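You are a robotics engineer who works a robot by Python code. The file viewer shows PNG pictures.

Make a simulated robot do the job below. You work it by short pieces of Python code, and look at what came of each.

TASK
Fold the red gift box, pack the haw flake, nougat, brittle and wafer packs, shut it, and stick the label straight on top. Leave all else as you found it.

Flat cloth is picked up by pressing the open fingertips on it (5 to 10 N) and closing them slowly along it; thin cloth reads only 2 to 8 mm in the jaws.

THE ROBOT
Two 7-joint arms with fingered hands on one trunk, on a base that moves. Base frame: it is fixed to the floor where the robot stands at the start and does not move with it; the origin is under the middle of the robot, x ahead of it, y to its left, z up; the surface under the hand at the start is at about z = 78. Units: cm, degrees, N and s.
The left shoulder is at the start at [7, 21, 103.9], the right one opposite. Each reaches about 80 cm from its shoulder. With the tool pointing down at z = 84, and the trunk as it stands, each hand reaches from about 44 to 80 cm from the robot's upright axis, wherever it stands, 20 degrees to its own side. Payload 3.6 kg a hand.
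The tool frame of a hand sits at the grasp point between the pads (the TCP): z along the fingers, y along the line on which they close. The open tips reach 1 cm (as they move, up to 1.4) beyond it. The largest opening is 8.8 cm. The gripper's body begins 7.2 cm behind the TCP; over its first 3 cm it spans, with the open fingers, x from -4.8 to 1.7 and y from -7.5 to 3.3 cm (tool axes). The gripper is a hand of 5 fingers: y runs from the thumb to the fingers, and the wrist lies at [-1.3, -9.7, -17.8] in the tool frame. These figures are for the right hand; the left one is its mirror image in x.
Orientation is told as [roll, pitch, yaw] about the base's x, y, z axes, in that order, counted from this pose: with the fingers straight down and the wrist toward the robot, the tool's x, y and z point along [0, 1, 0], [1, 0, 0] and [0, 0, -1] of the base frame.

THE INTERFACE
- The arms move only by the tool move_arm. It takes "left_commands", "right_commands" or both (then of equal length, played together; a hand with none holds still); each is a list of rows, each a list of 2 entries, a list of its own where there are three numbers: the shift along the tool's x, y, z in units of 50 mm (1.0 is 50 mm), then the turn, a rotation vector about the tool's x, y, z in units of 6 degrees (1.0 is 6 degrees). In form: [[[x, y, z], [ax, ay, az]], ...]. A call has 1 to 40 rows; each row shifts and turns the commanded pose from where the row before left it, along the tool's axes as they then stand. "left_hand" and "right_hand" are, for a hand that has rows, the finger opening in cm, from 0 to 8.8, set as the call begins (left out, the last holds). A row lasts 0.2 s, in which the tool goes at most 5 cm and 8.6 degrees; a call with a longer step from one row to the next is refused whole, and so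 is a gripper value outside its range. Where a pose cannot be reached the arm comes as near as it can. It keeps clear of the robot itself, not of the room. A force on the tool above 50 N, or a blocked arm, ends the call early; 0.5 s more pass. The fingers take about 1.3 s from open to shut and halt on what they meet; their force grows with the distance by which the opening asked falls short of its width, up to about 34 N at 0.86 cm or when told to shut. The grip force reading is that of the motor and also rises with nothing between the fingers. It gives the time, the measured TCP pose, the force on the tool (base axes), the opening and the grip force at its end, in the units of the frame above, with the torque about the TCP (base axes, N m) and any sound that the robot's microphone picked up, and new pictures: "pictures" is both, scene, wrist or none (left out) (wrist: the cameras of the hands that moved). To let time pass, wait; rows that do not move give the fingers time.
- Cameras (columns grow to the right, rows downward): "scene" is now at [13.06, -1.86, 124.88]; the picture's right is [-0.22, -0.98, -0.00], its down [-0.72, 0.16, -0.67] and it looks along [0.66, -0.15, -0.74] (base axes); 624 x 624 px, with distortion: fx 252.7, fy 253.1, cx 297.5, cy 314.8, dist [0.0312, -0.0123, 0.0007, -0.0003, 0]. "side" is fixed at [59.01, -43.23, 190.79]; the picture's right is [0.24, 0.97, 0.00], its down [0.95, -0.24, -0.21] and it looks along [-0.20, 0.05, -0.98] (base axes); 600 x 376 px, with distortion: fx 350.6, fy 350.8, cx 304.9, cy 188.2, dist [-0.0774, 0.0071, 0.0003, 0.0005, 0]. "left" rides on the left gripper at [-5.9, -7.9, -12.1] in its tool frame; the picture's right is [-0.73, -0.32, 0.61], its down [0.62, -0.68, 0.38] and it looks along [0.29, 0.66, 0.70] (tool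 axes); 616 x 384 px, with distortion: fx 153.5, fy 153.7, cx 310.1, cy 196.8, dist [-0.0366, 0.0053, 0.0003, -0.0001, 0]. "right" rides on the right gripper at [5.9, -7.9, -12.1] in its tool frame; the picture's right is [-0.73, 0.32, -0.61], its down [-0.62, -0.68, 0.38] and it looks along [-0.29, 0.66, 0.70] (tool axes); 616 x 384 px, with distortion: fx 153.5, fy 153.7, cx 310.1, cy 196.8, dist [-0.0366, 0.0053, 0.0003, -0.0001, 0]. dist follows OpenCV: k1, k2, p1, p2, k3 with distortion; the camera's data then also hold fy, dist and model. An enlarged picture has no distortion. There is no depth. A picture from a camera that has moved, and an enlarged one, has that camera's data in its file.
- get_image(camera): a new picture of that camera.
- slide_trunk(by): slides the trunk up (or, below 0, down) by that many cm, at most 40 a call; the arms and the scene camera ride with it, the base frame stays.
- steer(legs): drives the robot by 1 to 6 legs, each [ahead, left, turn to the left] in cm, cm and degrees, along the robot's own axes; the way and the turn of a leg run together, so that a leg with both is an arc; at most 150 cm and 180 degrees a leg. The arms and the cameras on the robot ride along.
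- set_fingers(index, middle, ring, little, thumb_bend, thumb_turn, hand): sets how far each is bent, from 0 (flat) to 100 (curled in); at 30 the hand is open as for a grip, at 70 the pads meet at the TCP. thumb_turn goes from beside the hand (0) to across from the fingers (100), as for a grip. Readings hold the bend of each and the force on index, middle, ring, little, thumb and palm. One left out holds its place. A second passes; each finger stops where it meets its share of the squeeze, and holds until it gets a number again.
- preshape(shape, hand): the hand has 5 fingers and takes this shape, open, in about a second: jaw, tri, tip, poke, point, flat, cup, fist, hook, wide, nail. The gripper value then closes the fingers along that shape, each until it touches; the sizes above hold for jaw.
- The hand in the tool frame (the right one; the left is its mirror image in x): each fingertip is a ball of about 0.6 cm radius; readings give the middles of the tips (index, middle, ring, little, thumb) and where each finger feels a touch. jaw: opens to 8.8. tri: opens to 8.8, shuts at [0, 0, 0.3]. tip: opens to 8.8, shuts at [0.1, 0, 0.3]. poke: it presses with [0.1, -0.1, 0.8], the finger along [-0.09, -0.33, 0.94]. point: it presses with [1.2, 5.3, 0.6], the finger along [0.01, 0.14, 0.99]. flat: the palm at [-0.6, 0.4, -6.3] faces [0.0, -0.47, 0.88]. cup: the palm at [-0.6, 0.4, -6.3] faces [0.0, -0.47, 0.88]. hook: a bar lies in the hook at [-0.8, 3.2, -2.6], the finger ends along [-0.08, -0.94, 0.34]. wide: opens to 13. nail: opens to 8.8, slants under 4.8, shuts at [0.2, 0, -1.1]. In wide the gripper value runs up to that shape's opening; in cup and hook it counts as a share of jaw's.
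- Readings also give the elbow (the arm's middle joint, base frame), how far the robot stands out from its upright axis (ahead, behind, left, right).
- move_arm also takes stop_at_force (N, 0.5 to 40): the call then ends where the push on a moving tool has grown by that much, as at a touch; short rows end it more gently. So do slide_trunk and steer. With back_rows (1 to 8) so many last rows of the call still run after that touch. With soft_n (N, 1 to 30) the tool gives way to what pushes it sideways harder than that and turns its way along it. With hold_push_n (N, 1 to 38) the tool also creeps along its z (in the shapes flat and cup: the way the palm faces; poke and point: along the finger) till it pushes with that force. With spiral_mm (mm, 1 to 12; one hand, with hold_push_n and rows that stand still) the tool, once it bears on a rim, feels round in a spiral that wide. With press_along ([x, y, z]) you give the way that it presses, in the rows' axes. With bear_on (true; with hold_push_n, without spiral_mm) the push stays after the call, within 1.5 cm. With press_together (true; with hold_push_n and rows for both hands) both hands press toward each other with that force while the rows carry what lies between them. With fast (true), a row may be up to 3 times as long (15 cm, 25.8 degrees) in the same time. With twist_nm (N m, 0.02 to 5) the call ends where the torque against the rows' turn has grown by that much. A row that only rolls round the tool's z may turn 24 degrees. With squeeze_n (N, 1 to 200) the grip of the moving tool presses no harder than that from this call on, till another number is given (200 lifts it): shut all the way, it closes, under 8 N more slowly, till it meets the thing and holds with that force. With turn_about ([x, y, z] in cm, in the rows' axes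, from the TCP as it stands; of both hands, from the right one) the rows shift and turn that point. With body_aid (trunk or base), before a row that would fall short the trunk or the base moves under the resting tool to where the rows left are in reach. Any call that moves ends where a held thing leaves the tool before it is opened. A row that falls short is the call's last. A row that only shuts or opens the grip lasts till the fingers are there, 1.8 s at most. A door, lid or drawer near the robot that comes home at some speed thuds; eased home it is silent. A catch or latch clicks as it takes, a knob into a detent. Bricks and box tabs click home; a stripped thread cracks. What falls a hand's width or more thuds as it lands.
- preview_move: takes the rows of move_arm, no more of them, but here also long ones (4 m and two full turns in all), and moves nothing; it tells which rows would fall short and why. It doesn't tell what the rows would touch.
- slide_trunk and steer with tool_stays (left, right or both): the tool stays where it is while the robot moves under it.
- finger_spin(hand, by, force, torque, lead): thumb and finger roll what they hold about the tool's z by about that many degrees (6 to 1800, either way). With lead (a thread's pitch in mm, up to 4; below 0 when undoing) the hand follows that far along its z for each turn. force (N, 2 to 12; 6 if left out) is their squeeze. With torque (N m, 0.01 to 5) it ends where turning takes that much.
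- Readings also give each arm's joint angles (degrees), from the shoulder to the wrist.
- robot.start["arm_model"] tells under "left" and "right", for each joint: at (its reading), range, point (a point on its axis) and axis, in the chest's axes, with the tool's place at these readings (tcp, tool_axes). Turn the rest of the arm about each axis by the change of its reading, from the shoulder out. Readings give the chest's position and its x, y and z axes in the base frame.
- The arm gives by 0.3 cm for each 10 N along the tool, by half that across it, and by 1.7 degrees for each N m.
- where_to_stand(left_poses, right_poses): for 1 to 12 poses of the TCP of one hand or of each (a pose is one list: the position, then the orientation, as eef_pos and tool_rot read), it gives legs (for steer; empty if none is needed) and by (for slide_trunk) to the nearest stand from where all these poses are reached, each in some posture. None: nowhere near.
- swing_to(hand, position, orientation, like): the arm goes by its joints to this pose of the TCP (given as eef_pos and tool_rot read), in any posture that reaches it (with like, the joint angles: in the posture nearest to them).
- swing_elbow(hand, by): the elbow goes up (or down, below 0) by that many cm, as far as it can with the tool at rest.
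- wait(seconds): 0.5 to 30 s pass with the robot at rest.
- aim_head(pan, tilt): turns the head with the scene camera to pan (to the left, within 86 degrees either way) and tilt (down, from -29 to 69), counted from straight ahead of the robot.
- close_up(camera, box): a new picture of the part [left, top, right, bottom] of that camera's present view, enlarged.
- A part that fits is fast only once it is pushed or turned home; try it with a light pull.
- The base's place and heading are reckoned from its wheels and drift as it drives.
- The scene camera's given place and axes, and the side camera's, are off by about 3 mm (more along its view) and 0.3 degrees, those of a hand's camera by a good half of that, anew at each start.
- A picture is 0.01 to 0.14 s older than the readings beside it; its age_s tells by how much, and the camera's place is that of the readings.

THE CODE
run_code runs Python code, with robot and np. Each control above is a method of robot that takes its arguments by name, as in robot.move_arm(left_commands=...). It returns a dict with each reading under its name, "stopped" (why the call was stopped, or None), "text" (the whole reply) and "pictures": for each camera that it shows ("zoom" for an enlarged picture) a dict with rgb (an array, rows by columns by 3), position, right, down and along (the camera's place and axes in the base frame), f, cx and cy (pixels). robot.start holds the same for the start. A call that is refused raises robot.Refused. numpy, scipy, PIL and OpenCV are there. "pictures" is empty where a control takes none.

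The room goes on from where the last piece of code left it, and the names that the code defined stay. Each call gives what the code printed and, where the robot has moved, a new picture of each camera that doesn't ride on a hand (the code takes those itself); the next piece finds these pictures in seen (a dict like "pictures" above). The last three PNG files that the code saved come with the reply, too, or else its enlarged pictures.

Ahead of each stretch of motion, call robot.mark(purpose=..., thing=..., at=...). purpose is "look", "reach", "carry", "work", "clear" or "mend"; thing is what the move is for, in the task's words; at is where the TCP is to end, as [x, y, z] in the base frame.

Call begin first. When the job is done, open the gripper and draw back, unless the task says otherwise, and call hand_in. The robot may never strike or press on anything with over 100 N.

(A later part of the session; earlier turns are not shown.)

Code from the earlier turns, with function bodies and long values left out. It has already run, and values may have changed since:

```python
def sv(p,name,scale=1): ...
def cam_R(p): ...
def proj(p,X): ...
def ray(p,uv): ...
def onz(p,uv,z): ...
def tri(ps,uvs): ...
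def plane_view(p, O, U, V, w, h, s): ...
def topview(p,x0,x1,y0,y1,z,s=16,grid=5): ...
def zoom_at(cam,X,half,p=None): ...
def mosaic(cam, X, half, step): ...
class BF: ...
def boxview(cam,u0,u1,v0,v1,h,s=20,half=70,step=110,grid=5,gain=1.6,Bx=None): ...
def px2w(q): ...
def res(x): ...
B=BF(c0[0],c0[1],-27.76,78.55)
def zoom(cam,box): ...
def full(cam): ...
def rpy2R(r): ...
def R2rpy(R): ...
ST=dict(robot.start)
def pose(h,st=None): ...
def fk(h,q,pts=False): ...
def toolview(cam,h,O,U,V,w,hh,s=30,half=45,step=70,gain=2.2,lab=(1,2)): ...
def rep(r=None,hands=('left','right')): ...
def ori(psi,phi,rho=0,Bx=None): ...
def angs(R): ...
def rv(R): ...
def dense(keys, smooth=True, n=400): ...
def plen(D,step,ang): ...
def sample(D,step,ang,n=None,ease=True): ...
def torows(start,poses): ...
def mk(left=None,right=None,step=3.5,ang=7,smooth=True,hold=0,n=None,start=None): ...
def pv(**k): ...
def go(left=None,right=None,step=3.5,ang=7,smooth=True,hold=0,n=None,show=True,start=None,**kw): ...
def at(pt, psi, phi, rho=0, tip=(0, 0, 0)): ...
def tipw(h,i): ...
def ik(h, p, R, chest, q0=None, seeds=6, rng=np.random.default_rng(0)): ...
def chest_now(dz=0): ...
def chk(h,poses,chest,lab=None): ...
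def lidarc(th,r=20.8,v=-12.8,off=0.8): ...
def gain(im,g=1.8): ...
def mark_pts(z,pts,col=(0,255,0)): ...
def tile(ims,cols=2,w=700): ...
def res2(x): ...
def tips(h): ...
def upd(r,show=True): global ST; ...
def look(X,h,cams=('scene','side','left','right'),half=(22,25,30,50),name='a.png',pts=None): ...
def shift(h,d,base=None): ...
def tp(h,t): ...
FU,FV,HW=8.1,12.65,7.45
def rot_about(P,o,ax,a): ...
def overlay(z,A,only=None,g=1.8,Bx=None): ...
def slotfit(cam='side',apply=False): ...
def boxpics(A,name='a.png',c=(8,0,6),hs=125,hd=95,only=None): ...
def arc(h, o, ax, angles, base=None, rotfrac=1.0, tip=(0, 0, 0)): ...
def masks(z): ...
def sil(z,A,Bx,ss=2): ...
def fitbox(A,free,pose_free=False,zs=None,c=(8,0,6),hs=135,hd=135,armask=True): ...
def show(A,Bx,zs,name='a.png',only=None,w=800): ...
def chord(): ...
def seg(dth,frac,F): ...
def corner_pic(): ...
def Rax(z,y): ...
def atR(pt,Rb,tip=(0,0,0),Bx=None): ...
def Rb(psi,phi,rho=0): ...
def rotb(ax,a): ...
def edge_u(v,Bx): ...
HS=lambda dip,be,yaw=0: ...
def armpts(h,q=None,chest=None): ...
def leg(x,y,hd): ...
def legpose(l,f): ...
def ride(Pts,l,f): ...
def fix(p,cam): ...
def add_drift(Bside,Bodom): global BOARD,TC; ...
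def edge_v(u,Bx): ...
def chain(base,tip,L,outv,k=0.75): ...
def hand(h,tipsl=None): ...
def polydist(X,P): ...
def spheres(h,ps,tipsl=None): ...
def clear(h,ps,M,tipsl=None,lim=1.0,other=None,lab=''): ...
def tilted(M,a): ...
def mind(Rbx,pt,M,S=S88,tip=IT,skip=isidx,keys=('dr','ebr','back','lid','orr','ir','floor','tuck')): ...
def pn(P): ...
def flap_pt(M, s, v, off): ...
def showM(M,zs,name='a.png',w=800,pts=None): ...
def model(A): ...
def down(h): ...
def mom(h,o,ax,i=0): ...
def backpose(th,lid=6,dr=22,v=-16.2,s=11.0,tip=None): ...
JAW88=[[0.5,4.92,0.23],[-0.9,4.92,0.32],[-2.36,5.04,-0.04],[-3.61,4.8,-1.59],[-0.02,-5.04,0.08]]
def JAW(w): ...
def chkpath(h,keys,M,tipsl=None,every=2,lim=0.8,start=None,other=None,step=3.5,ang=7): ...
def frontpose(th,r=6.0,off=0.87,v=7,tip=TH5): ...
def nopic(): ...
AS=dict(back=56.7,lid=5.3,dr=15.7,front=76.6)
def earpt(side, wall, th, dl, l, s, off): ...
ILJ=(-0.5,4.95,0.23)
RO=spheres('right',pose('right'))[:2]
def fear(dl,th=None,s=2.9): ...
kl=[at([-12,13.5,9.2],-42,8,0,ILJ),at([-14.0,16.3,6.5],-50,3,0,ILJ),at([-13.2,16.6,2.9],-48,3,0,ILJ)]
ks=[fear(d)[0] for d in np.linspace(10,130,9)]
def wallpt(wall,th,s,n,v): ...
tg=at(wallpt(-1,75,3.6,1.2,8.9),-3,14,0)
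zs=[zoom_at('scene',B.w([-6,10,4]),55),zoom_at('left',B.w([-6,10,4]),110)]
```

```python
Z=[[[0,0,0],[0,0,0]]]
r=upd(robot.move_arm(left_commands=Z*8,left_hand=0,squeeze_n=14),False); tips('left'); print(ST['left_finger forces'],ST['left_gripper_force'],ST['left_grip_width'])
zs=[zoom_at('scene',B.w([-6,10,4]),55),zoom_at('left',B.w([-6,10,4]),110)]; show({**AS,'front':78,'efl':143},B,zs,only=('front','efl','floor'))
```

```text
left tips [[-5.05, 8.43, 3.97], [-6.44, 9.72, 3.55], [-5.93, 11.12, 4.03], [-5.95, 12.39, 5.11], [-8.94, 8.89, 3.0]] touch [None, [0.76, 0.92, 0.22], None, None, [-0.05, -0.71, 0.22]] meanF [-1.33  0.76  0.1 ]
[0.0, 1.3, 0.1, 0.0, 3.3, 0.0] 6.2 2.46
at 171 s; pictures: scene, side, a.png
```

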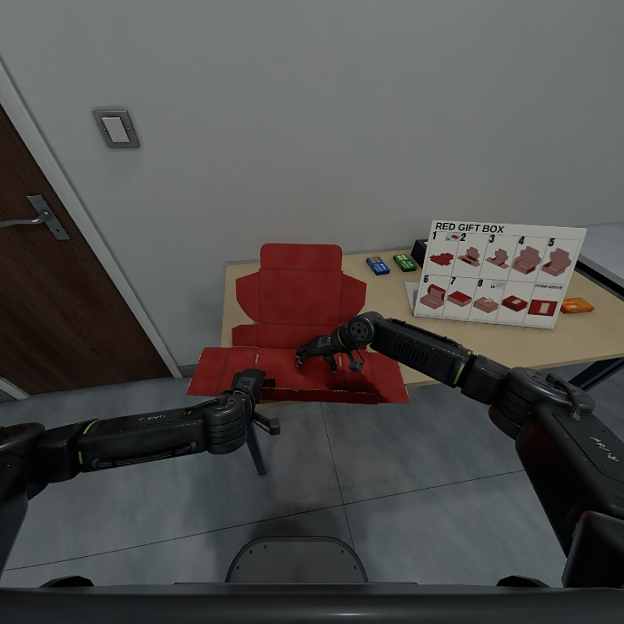

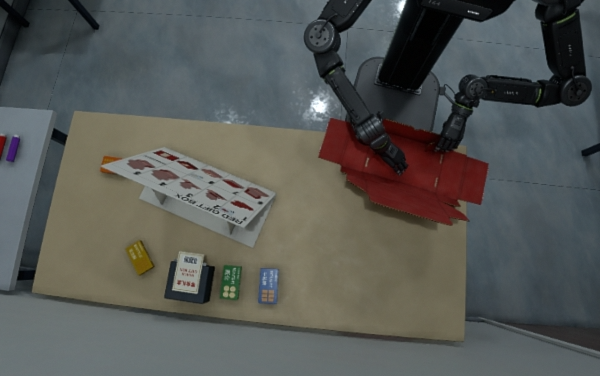

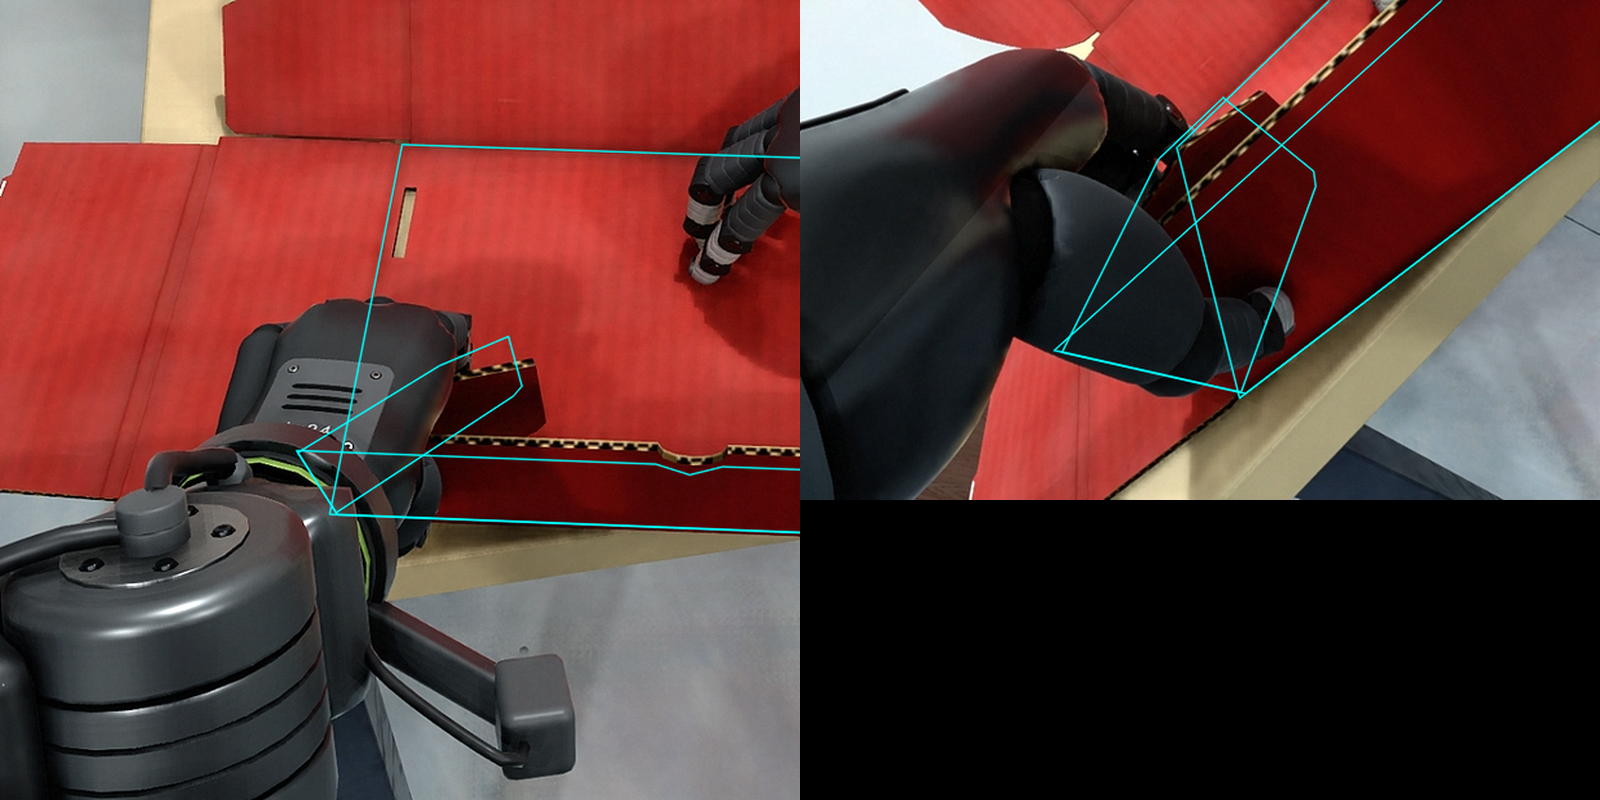

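```python
Mv=np.diag([1.,-1,1]);Mx=np.diag([-1.,1,1])
def HSL(dip,be,yaw=0): return Mv@HS(dip,be,yaw)@Mx
TJ=(0,-5.04,0.08)
def bear(dl,side=1):
    th=np.interp(dl,[-20,0,10,45,90,140],[57,60,84,82,75,75]); d=max(dl,0)
    s=np.interp(dl,[0,45,90,140],[4.3,4.2,4.0,4.2]); off=0.6+np.interp(dl,[-20,0],[1.0,0]); l=np.interp(dl,[0,90,140],[5.7,5.4,4.8])
    H=HSL if side>0 else HS
    return atR(earpt(side,1,th,d,l,s,off),H(np.interp(dl,[0,60],[24,20]),np.interp(dl,[0,90,140],[-8,8,12]),np.interp(dl,[0,90],[0,5])),TJ),th
AS['efl']=85; q=ST['left_joint angles']
for dl in(-20,0,10,45,70,90,115,130):
    ps,th=bear(dl); q,e,m=ik('left',*ps,chest_now(),q,2)
    clear('left',ps,model({**AS,'back':th,'ebl':max(dl,0)}),JAW88,lim=0.5,other=RO,lab='%d ik %.1f %.0f'%(dl,e,m))
    if dl>40: clear('left',ps,{k:v for k,v in model({**AS,'back':57}).items() if k in('dl','lid','back')},JAW88,lim=0.5,lab='      wall 57:')
ps0=bear(-20)[0]
kl=[at([-7.5,11,10],-8,12,0),atR([3,22,12],Rb(-25,0,-30),TJ),shift('left',[0,5,3],ps0),ps0]
chkpath('left',kl,model(AS),JAW88,other=RO); r=pv(left=kl+[bear(d)[0] for d in(0,10,45,90,130)]); nopic()
```

```text
-20 ik 1.4 9 thumb2-ebl 0.5
0 ik 0.6 9 thumb2-ebl -0.5, thumb3-ebl -0.4
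10 ik 0.0 26 thumb3-ebl -0.2, thumb2-ebl 0.1
45 ik 0.0 31 thumb3-ebl -0.2
      wall 57: 
70 ik 0.0 34 thumb3-ebl -0.2
      wall 57: 
90 ik 0.0 37 thumb3-ebl -0.2
      wall 57: 
115 ik 0.0 38 thumb3-ebl -0.2, little3-table 0.1, little2-table 0.4
      wall 57: little3-table 0.1, little2-table 0.4
130 ik 0.0 39 thumb3-ebl -0.3, little3-table -0.2, little2-table 0.1, ring3-table 0.4
      wall 57: little3-table -0.2, little2-table 0.1, ring3-table 0.4
left 17 rows; near: {'efl': (-0.4, 'little3', '1/17'), 'dl': (0.7, 'index3', '9/17'), 'ebl': (0.4, 'thumb3', '16/17')}
left hand would fall short: row 14, 15 (row 14: the arm is stretched; short by 1.5 cm and 6.0 degrees; another posture of the arm reaches the last pose; with body_aid the robot looks for a place from which the rows are in reach)
left fingertips at the last pose, as now bent (base frame): [[50.6, -0.6, 82.0], [49.2, 0.6, 81.0], [49.7, 1.2, 79.8], [50.4, 2.5, 79.0], [47.0, 1.3, 82.6]]
at 173 s; pictures: scene, side, a.png
```

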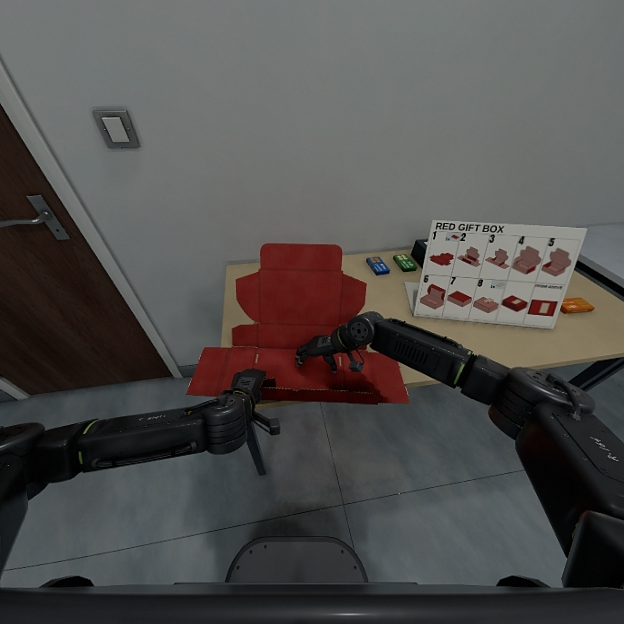

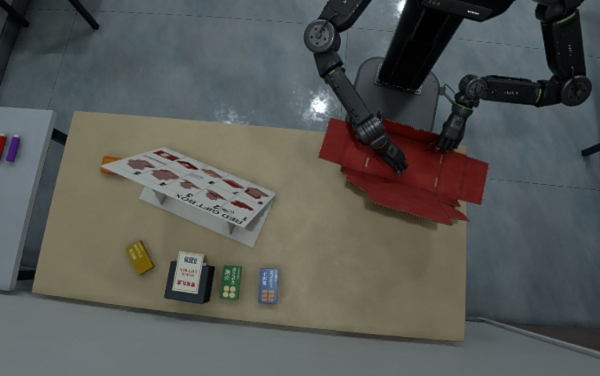

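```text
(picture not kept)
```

```python
def bear(dl,side=1):
    th=np.interp(dl,[-20,0,10,45,90,140],[57,60,84,82,75,75]); d=max(dl,0)
    s=np.interp(dl,[0,45,90,140],[4.3,4.2,4.0,4.3]); off=0.6+np.interp(dl,[-20,0,10],[1.3,0.3,0]); l=np.interp(dl,[0,90,140],[5.7,5.4,4.8])
    H=HSL if side>0 else HS
    return atR(earpt(side,1,th,d,l,s,off),H(np.interp(dl,[0,60],[17,21]),np.interp(dl,[0,90,140],[-12,3,4]),np.interp(dl,[0,60,130],[9,4,2])),TJ),th
q=ST['left_joint angles']
for dl in(-20,0,10,45,90,115,130):
    ps,th=bear(dl); q,e,m=ik('left',*ps,chest_now(),q,2)
    clear('left',ps,model({**AS,'back':th,'ebl':max(dl,0)}),JAW88,lim=0.5,other=RO,lab='%d ik %.1f %.0f'%(dl,e,m))
ps0=bear(-20)[0]
kl=[at([-7.5,11,10],-8,12,0),atR([1,23.5,11],Rb(-15,3,-35),TJ),shift('left',[-0.8,4.2,1.8],ps0),ps0]
chkpath('left',kl,model(AS),JAW88,other=RO); r=robot.preview_move(**mk(left=kl+[bear(d)[0] for d in(0,10,45,90,130)])); print(r['text'][:300]); nopic()
```

```text
-20 ik 0.9 9 
0 ik 0.1 11 thumb2-ebl -0.3, thumb3-ebl -0.3
10 ik 0.0 29 thumb3-ebl -0.2, thumb2-ebl -0.1
45 ik 0.0 32 thumb3-ebl -0.2
90 ik 0.0 36 thumb3-ebl -0.2
115 ik 0.0 37 thumb3-ebl -0.2
130 ik 0.0 37 thumb3-ebl -0.3
left 17 rows; near: {'efl': (-0.4, 'little3', '1/17'), 'ebl': (0.5, 'thumb3', '16/17')}
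left hand would fall short: row 15 (row 15: the arm is stretched; short by 1.7 cm and 1.0 degrees; another posture of the arm reaches the last pose; with body_aid the robot looks for a place from which the rows are in reach)
left fingertips at the last pose, as now bent (base frame): [[49.3, -0.2, 8
at 175 s; pictures: scene, side, a.png
```

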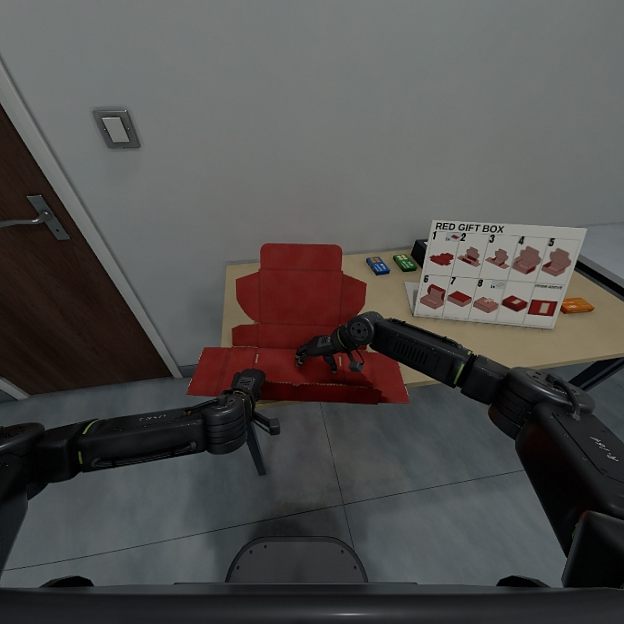

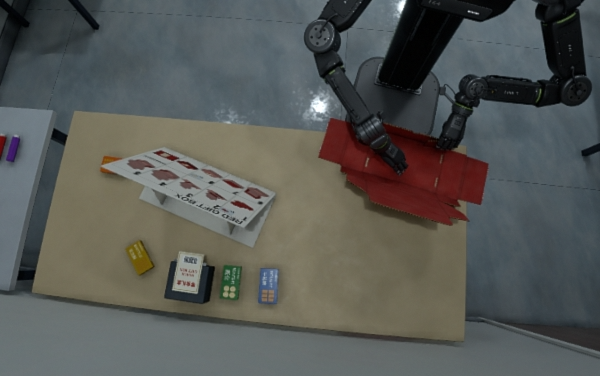

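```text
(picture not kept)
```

```python
print(ST['left_grip_width'])
def bear(dl,side=1):
    th=np.interp(dl,[-20,0,10,45,90,140],[57,60,84,82,75,75]); d=max(dl,0)
    s=np.interp(dl,[0,45,90,140],[4.3,4.2,4.0,4.3]); off=0.6+np.interp(dl,[-20,0,10],[1.4,0.5,0]); l=np.interp(dl,[0,90,140],[5.9,5.4,4.8])
    H=HSL if side>0 else HS
    return atR(earpt(side,1,th,d,l,s,off),H(np.interp(dl,[0,60],[17,21]),np.interp(dl,[0,90,140],[-12,3,4]),np.interp(dl,[0,10,60,130],[19,12,4,2])),TJ),th
ps0=bear(-20)[0]
kl=[at([-7.8,9.5,4.5],-4,13,0),at([-7.5,11.5,10],-8,12,0),atR([1,23.5,11],Rb(-15,3,-35),TJ),shift('left',[-1.2,4.0,1.8],ps0),ps0]
chkpath('left',kl,model(AS),JAW88,other=RO); r=robot.preview_move(**mk(left=kl+[bear(d)[0] for d in(0,10,45,90,130)])); print(r['text'][:200])
if r['text'].startswith('every'):
    robot.mark(purpose='clear',thing='front left ear',at=list(map(float,kl[1][0])))
    r=upd(robot.move_arm(left_commands=Z*3,left_hand=8.8,squeeze_n=200),False)
    robot.mark(purpose='reach',thing='back left ear of the box',at=list(map(float,ps0[0])))
    r=go(left=kl,step=3); tips('left')
    A,Bx,zs=fitbox(AS,['front','back'],False,c=(0,0,6)); show(A,B,[zoom_at('scene',B.w([0,12,4]),70),zoom_at('side',B.w([0,12,4]),70)])
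```

```text
2.46
left 17 rows; near: {'efl': (-0.7, 'little3', '1/17'), 'ebl': (0.4, 'thumb3', '16/17'), 'il': (0.6, 'ring0', '17/17')}
every row is in reach
left fingertips at the last pose, as now bent (base frame): [[49.3, -0.2, 83.2], [48.9, 0.4, 81.9], [49.3, 1.1, 80.8], [50.1, 2.3, 80.1], [47.7, 0.8, 83.0]]
t 184.1 left box [16.71 19.92  3.53] ang [ 18.9  11.9 -72.7] F [-0.1  0.1 -0.6] w 8.55 ff [0.0, 0.0, 0.1, 0.0, 0.1, 0.0] q6 -36.5
left tips [[21.23, 21.15, 4.93], [21.61, 21.47, 3.6], [21.67, 22.37, 2.44], [20.73, 23.92, 1.52], [12.12, 18.25, 2.49]] touch None meanF [0. 0. 0.]
{'front': 74.4, 'back': 56.7} pose shift
at 186 s; pictures: scene, side, a.png
```

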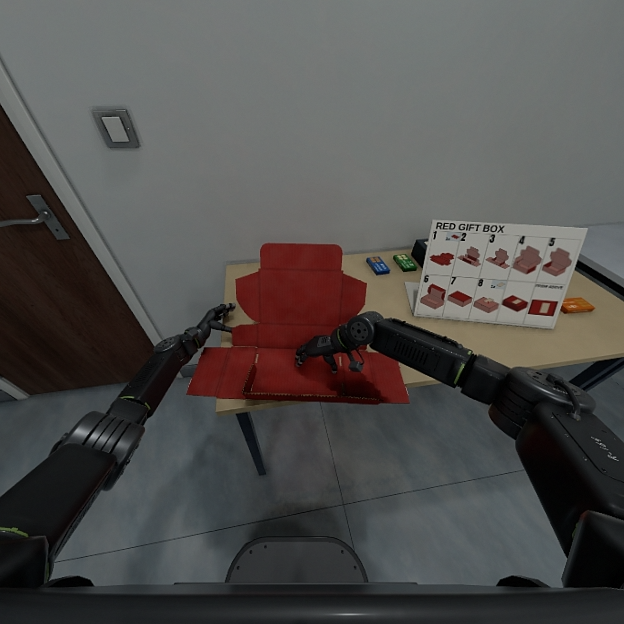

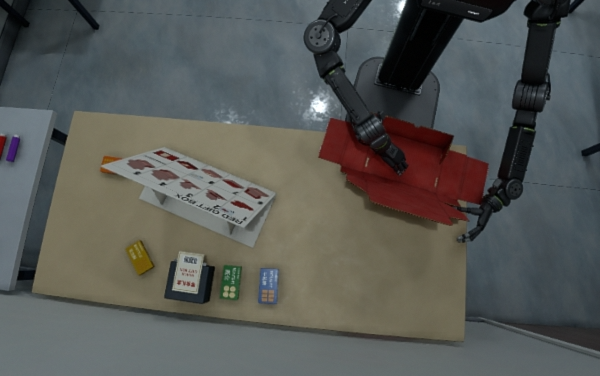

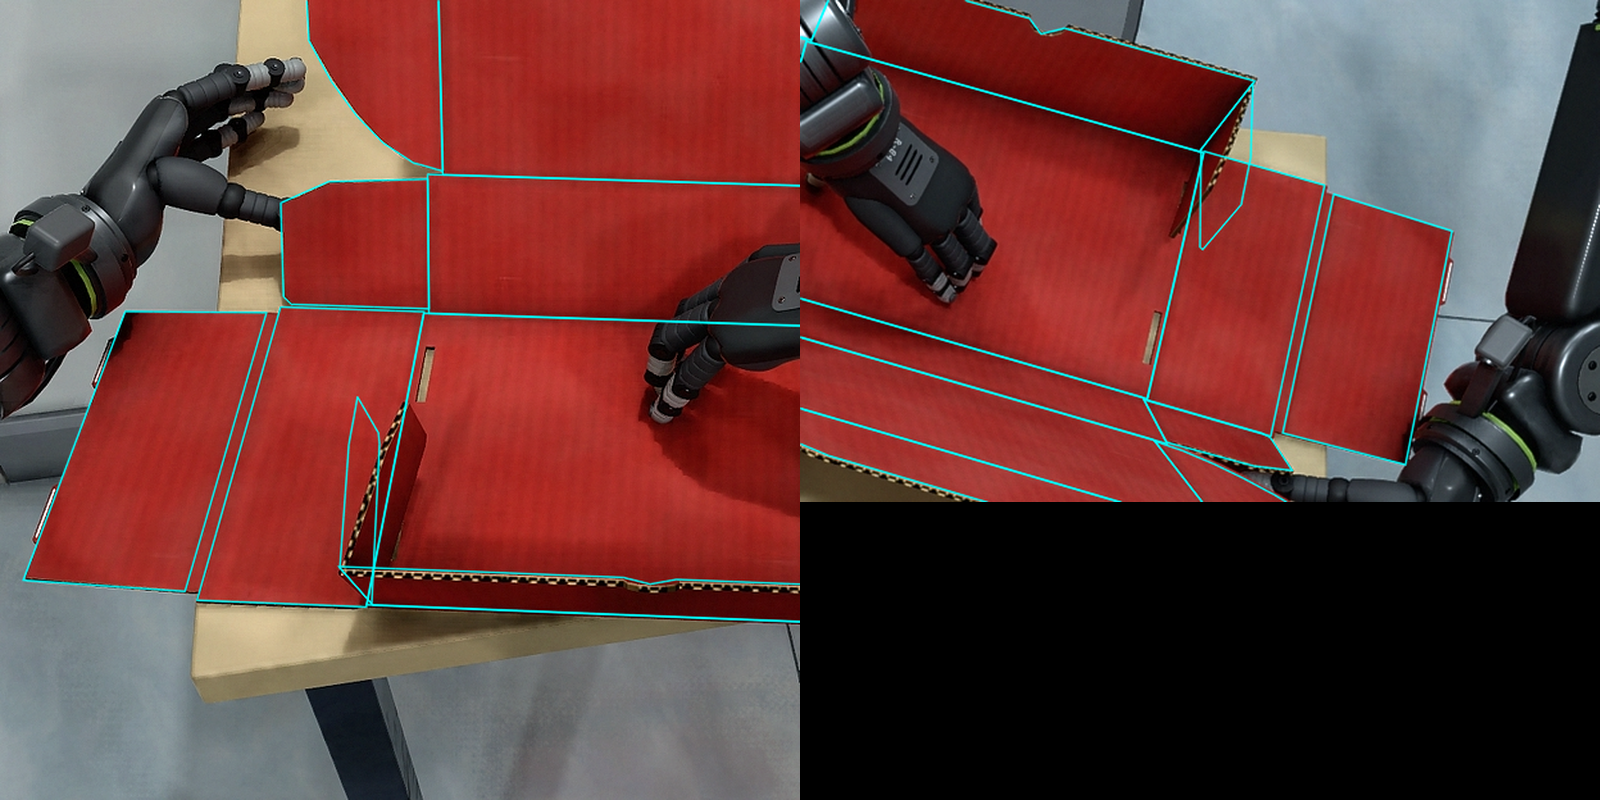

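```python
AS.update(front=74.4,efl=101)
ks=[bear(d)[0] for d in(0,10,25,45,65,85,105,122)]
robot.mark(purpose='work',thing='fold the back left ear in',at=list(map(float,ks[-1][0])))
r=go(left=ks,step=1.1,ang=5,hold=2); tips('left'); print(ST['left_finger forces'])
A,Bx,zs=fitbox({**AS,'ebl':122,'back':65},['back','lid'],False,c=(4,0,8)); show(A,B,[zoom_at('scene',B.w([6,12,5]),60),zoom_at('left',B.w([6,12,5]),110)])
```

```text
t 189.3 left box [ 9.84 10.62  4.76] ang [  2.6  -3.3 -69.2] F [-0.3  0.9  0.6] w 8.35 ff [0.1, 0.0, 0.0, 0.0, 0.7, 0.0] q6 -28.4
left tips [[14.73, 10.51, 4.87], [14.81, 10.78, 3.48], [14.81, 11.68, 2.32], [14.28, 13.55, 1.71], [4.41, 10.5, 5.14]] touch [None, None, None, None, [-0.12, -5.19, 0.39]] meanF [0.39 1.18 0.81]
[0.1, 0.0, 0.0, 0.0, 0.7, 0.0]
{'back': 65.8, 'lid': 15.0} pose shift
at 191 s; pictures: scene, side, a.png
```

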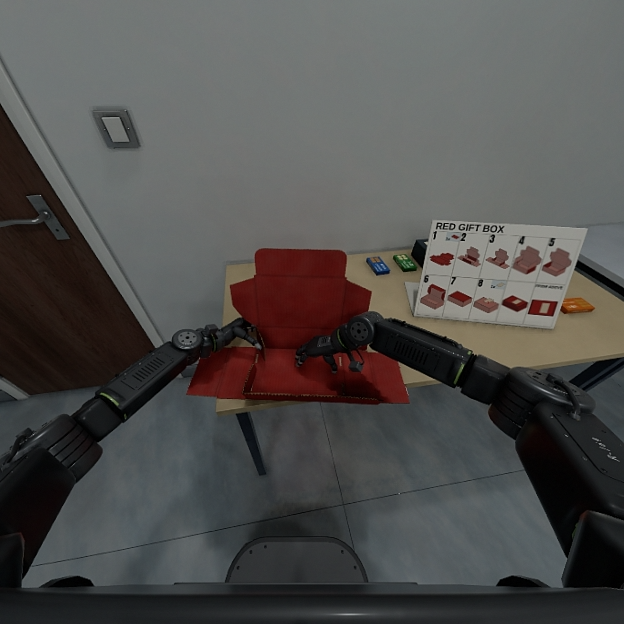

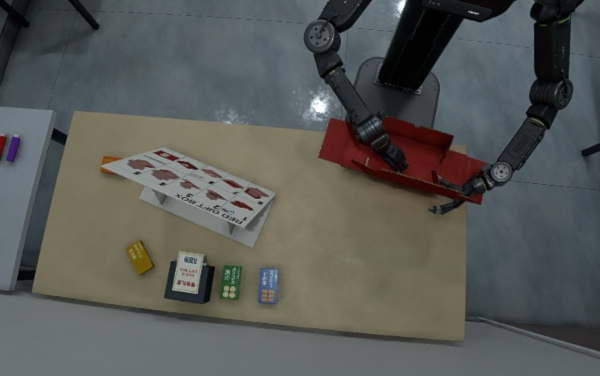

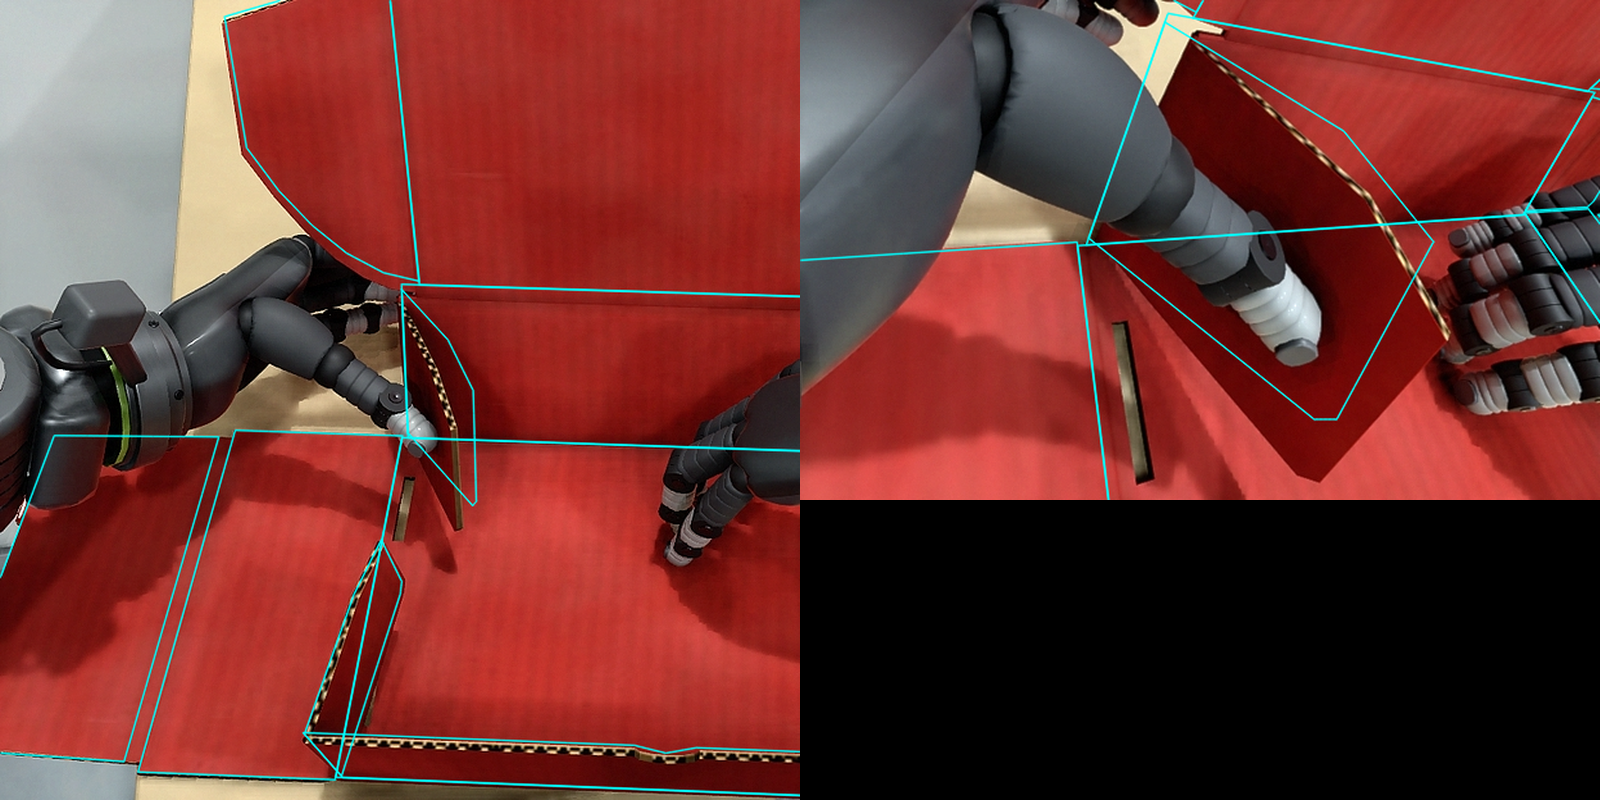

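```python
import inspect
rep()
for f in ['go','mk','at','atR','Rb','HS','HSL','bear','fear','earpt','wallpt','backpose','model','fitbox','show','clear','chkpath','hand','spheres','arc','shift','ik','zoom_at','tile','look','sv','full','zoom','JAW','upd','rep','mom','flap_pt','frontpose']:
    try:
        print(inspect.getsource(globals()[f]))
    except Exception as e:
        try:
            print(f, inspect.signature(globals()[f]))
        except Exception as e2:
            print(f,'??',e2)
```

```text
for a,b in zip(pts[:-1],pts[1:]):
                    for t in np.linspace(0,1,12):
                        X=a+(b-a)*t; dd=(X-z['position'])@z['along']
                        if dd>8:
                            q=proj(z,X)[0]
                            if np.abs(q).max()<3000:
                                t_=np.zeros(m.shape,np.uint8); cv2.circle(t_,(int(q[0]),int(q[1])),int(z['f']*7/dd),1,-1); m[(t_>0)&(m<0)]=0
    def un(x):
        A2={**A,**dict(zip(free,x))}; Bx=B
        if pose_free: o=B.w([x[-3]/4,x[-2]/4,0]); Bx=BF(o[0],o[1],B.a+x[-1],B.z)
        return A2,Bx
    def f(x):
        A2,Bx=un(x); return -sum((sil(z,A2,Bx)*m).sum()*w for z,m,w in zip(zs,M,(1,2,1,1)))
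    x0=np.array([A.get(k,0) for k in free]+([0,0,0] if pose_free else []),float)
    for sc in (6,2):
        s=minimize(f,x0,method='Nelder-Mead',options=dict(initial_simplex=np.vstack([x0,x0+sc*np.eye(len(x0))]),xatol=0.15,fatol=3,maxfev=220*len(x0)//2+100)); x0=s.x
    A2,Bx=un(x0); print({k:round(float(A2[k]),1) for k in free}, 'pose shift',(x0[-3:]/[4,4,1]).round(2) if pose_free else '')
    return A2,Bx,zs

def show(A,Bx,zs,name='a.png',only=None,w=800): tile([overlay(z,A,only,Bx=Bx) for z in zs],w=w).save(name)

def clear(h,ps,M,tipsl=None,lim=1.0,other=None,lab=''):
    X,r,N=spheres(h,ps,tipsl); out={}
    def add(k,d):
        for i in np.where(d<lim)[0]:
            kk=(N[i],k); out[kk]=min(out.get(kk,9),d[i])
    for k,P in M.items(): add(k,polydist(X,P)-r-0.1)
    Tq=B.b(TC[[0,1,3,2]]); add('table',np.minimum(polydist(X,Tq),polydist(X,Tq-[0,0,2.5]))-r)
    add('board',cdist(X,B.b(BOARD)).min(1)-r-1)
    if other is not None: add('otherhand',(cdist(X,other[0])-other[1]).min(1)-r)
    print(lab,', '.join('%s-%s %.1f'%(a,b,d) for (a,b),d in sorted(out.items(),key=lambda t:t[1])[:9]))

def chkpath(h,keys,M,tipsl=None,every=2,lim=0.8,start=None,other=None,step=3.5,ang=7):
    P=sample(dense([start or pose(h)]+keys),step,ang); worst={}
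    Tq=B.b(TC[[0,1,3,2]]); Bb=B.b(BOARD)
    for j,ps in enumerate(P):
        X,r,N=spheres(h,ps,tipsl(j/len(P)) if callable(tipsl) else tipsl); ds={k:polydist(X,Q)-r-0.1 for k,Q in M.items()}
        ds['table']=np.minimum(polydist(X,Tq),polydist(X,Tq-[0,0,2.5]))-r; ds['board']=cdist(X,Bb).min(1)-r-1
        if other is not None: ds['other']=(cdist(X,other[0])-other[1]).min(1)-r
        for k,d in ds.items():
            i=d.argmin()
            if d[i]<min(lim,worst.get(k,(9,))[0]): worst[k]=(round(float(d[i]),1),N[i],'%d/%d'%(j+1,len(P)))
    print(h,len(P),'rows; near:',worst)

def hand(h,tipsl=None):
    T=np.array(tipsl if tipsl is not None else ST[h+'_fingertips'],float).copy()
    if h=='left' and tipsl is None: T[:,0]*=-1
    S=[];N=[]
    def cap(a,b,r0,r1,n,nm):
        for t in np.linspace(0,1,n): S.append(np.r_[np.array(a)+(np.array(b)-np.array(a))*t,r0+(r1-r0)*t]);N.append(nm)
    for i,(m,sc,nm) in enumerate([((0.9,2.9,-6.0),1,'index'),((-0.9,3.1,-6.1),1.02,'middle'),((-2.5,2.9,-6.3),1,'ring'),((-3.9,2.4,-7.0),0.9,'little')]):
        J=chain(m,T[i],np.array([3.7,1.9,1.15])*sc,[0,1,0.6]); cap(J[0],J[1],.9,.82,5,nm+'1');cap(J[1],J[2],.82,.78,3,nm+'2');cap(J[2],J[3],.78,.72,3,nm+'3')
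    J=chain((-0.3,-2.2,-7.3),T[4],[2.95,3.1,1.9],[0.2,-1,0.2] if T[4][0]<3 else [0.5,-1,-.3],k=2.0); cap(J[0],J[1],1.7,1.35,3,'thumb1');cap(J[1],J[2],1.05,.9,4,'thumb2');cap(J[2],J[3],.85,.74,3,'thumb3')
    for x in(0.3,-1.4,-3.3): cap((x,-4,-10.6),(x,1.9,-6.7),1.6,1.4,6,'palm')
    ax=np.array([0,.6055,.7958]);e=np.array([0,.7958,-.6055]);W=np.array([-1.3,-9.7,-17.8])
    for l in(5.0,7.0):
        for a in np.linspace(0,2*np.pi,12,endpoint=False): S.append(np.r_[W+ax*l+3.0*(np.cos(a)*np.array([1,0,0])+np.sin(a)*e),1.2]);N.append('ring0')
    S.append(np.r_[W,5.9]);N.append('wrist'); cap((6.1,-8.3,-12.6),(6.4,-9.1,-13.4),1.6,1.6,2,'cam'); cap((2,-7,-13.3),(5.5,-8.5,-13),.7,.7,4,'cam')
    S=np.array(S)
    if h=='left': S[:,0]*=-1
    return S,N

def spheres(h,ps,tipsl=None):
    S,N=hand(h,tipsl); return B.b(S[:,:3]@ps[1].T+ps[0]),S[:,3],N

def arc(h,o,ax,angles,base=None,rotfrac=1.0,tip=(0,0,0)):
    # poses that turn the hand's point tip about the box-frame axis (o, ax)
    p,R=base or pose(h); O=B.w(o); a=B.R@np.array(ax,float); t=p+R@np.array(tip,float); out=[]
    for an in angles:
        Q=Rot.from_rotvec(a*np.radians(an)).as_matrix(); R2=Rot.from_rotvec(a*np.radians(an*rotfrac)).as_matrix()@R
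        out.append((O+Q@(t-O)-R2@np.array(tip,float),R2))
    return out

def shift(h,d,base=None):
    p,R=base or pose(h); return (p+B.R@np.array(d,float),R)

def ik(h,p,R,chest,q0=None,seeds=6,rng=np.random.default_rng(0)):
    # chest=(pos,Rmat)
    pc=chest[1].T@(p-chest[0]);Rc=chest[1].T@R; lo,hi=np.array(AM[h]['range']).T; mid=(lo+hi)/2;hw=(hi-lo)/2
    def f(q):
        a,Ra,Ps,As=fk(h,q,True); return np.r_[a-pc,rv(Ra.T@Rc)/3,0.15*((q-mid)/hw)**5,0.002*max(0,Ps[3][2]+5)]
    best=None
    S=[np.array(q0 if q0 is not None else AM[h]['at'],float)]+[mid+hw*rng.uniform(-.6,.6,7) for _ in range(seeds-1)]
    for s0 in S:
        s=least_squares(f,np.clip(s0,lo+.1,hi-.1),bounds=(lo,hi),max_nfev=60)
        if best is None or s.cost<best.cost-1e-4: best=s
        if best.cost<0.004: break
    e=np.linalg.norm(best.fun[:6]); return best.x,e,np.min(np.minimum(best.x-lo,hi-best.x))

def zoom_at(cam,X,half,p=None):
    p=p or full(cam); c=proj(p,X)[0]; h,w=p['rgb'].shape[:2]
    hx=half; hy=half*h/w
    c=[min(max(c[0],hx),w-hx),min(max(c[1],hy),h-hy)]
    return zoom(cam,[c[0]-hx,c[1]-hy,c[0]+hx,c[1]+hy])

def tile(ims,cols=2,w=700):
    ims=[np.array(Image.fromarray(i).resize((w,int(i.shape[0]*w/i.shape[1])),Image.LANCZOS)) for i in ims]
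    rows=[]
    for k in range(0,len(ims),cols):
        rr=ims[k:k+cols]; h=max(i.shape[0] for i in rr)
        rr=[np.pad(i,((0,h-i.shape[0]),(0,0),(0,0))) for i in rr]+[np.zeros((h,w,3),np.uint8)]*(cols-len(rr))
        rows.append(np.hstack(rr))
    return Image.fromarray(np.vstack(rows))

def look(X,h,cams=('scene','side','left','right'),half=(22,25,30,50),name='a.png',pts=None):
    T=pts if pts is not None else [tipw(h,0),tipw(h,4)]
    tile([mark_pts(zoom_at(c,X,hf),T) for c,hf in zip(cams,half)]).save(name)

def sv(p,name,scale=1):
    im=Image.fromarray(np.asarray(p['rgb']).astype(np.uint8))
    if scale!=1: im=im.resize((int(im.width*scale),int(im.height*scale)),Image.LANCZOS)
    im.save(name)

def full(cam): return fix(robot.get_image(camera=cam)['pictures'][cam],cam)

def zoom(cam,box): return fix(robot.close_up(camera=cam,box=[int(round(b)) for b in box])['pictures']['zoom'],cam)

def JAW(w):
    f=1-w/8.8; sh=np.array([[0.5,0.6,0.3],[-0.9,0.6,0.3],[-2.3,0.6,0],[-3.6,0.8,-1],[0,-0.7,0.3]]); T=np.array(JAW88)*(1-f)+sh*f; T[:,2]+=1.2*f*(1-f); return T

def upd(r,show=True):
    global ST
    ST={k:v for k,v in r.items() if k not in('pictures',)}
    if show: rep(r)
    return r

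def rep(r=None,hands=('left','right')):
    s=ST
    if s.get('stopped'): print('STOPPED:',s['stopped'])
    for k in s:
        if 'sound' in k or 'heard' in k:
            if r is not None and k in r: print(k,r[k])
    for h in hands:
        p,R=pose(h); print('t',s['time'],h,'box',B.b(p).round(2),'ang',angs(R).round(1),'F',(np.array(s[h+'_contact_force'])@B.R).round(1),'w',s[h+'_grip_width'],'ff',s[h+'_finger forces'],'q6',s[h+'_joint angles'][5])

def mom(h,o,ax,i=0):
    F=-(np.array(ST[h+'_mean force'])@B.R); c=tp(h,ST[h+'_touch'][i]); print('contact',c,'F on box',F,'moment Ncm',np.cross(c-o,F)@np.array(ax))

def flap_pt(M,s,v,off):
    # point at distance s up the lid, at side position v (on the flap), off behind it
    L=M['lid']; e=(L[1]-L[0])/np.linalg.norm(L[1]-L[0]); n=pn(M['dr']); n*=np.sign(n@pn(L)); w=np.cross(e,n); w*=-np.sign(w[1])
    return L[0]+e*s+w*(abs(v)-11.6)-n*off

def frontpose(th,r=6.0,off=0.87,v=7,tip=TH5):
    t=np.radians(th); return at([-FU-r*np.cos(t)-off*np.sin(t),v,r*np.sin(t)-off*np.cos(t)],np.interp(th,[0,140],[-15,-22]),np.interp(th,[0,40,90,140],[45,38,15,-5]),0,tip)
at 191 s; pictures: none, as the robot has not moved
```

```python
rep()
print(AS, B.__dict__)
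```

```text
t 189.3 left box [ 9.84 10.62  4.76] ang [  2.6  -3.3 -69.2] F [-0.3  0.9  0.6] w 8.35 ff [0.1, 0.0, 0.0, 0.0, 0.7, 0.0] q6 -28.4
t 189.3 right box [ 1.66 -5.12  0.77] ang [78.   1.9 -0.1] F [-0.4 -2.4 26. ] w 7.82 ff [0.1, 15.9, 0.0, 0.1, 9.5, 0.0] q6 -47.6
{'back': 56.7, 'lid': 5.3, 'dr': 15.7, 'front': 74.4, 'efl': 101} {'x': np.float64(34.38415109796488), 'y': np.float64(-2.6189495018093143), 'a': np.float64(-30.47035054350538), 'z': 78.23, 'R': array([[ 0.86,  0.51,  0.  ],
       [-0.51,  0.86, -0.  ],
       [-0.  ,  0.  ,  1.  ]]), 'o': array([34.38, -2.62, 78.23])}
at 191 s; pictures: none, as the robot has not moved
```

```python
X=B.w([3,5,4])
tile([zoom_at('scene',X,90)['rgb'],zoom_at('side',X,90)['rgb'],full('left')['rgb'],full('right')['rgb']],w=800).save('a.png')
sv(full('side'),'b.png',2)
sv(full('scene'),'c.png',1.5)
print([k for k in ST])
```

```text
['stopped', 'text', 'time', 'left_eef_pos', 'left_tool_rot', 'left_contact_force', 'left_mean force', 'left_torque', 'left_grip_width', 'left_gripper_force', 'left_shape', 'left_bend', 'left_finger forces', 'left_fingertips', 'left_touch', 'left_joint angles', 'left_elbow', 'right_eef_pos', 'right_tool_rot', 'right_contact_force', 'right_mean force', 'right_still pressing with', 'right_torque', 'right_grip_width', 'right_gripper_force', 'right_shape', 'right_bend', 'right_finger forces', 'right_fingertips', 'right_touch', 'right_joint angles', 'right_elbow', "left joints allow a turn about the tool's z of", 'trunk travel left (down, up)', 'robot x, y, heading', 'stands out', 'chest position', 'chest axes', 'head pan, tilt']
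at 196 s; pictures: a.png, b.png, c.png
```

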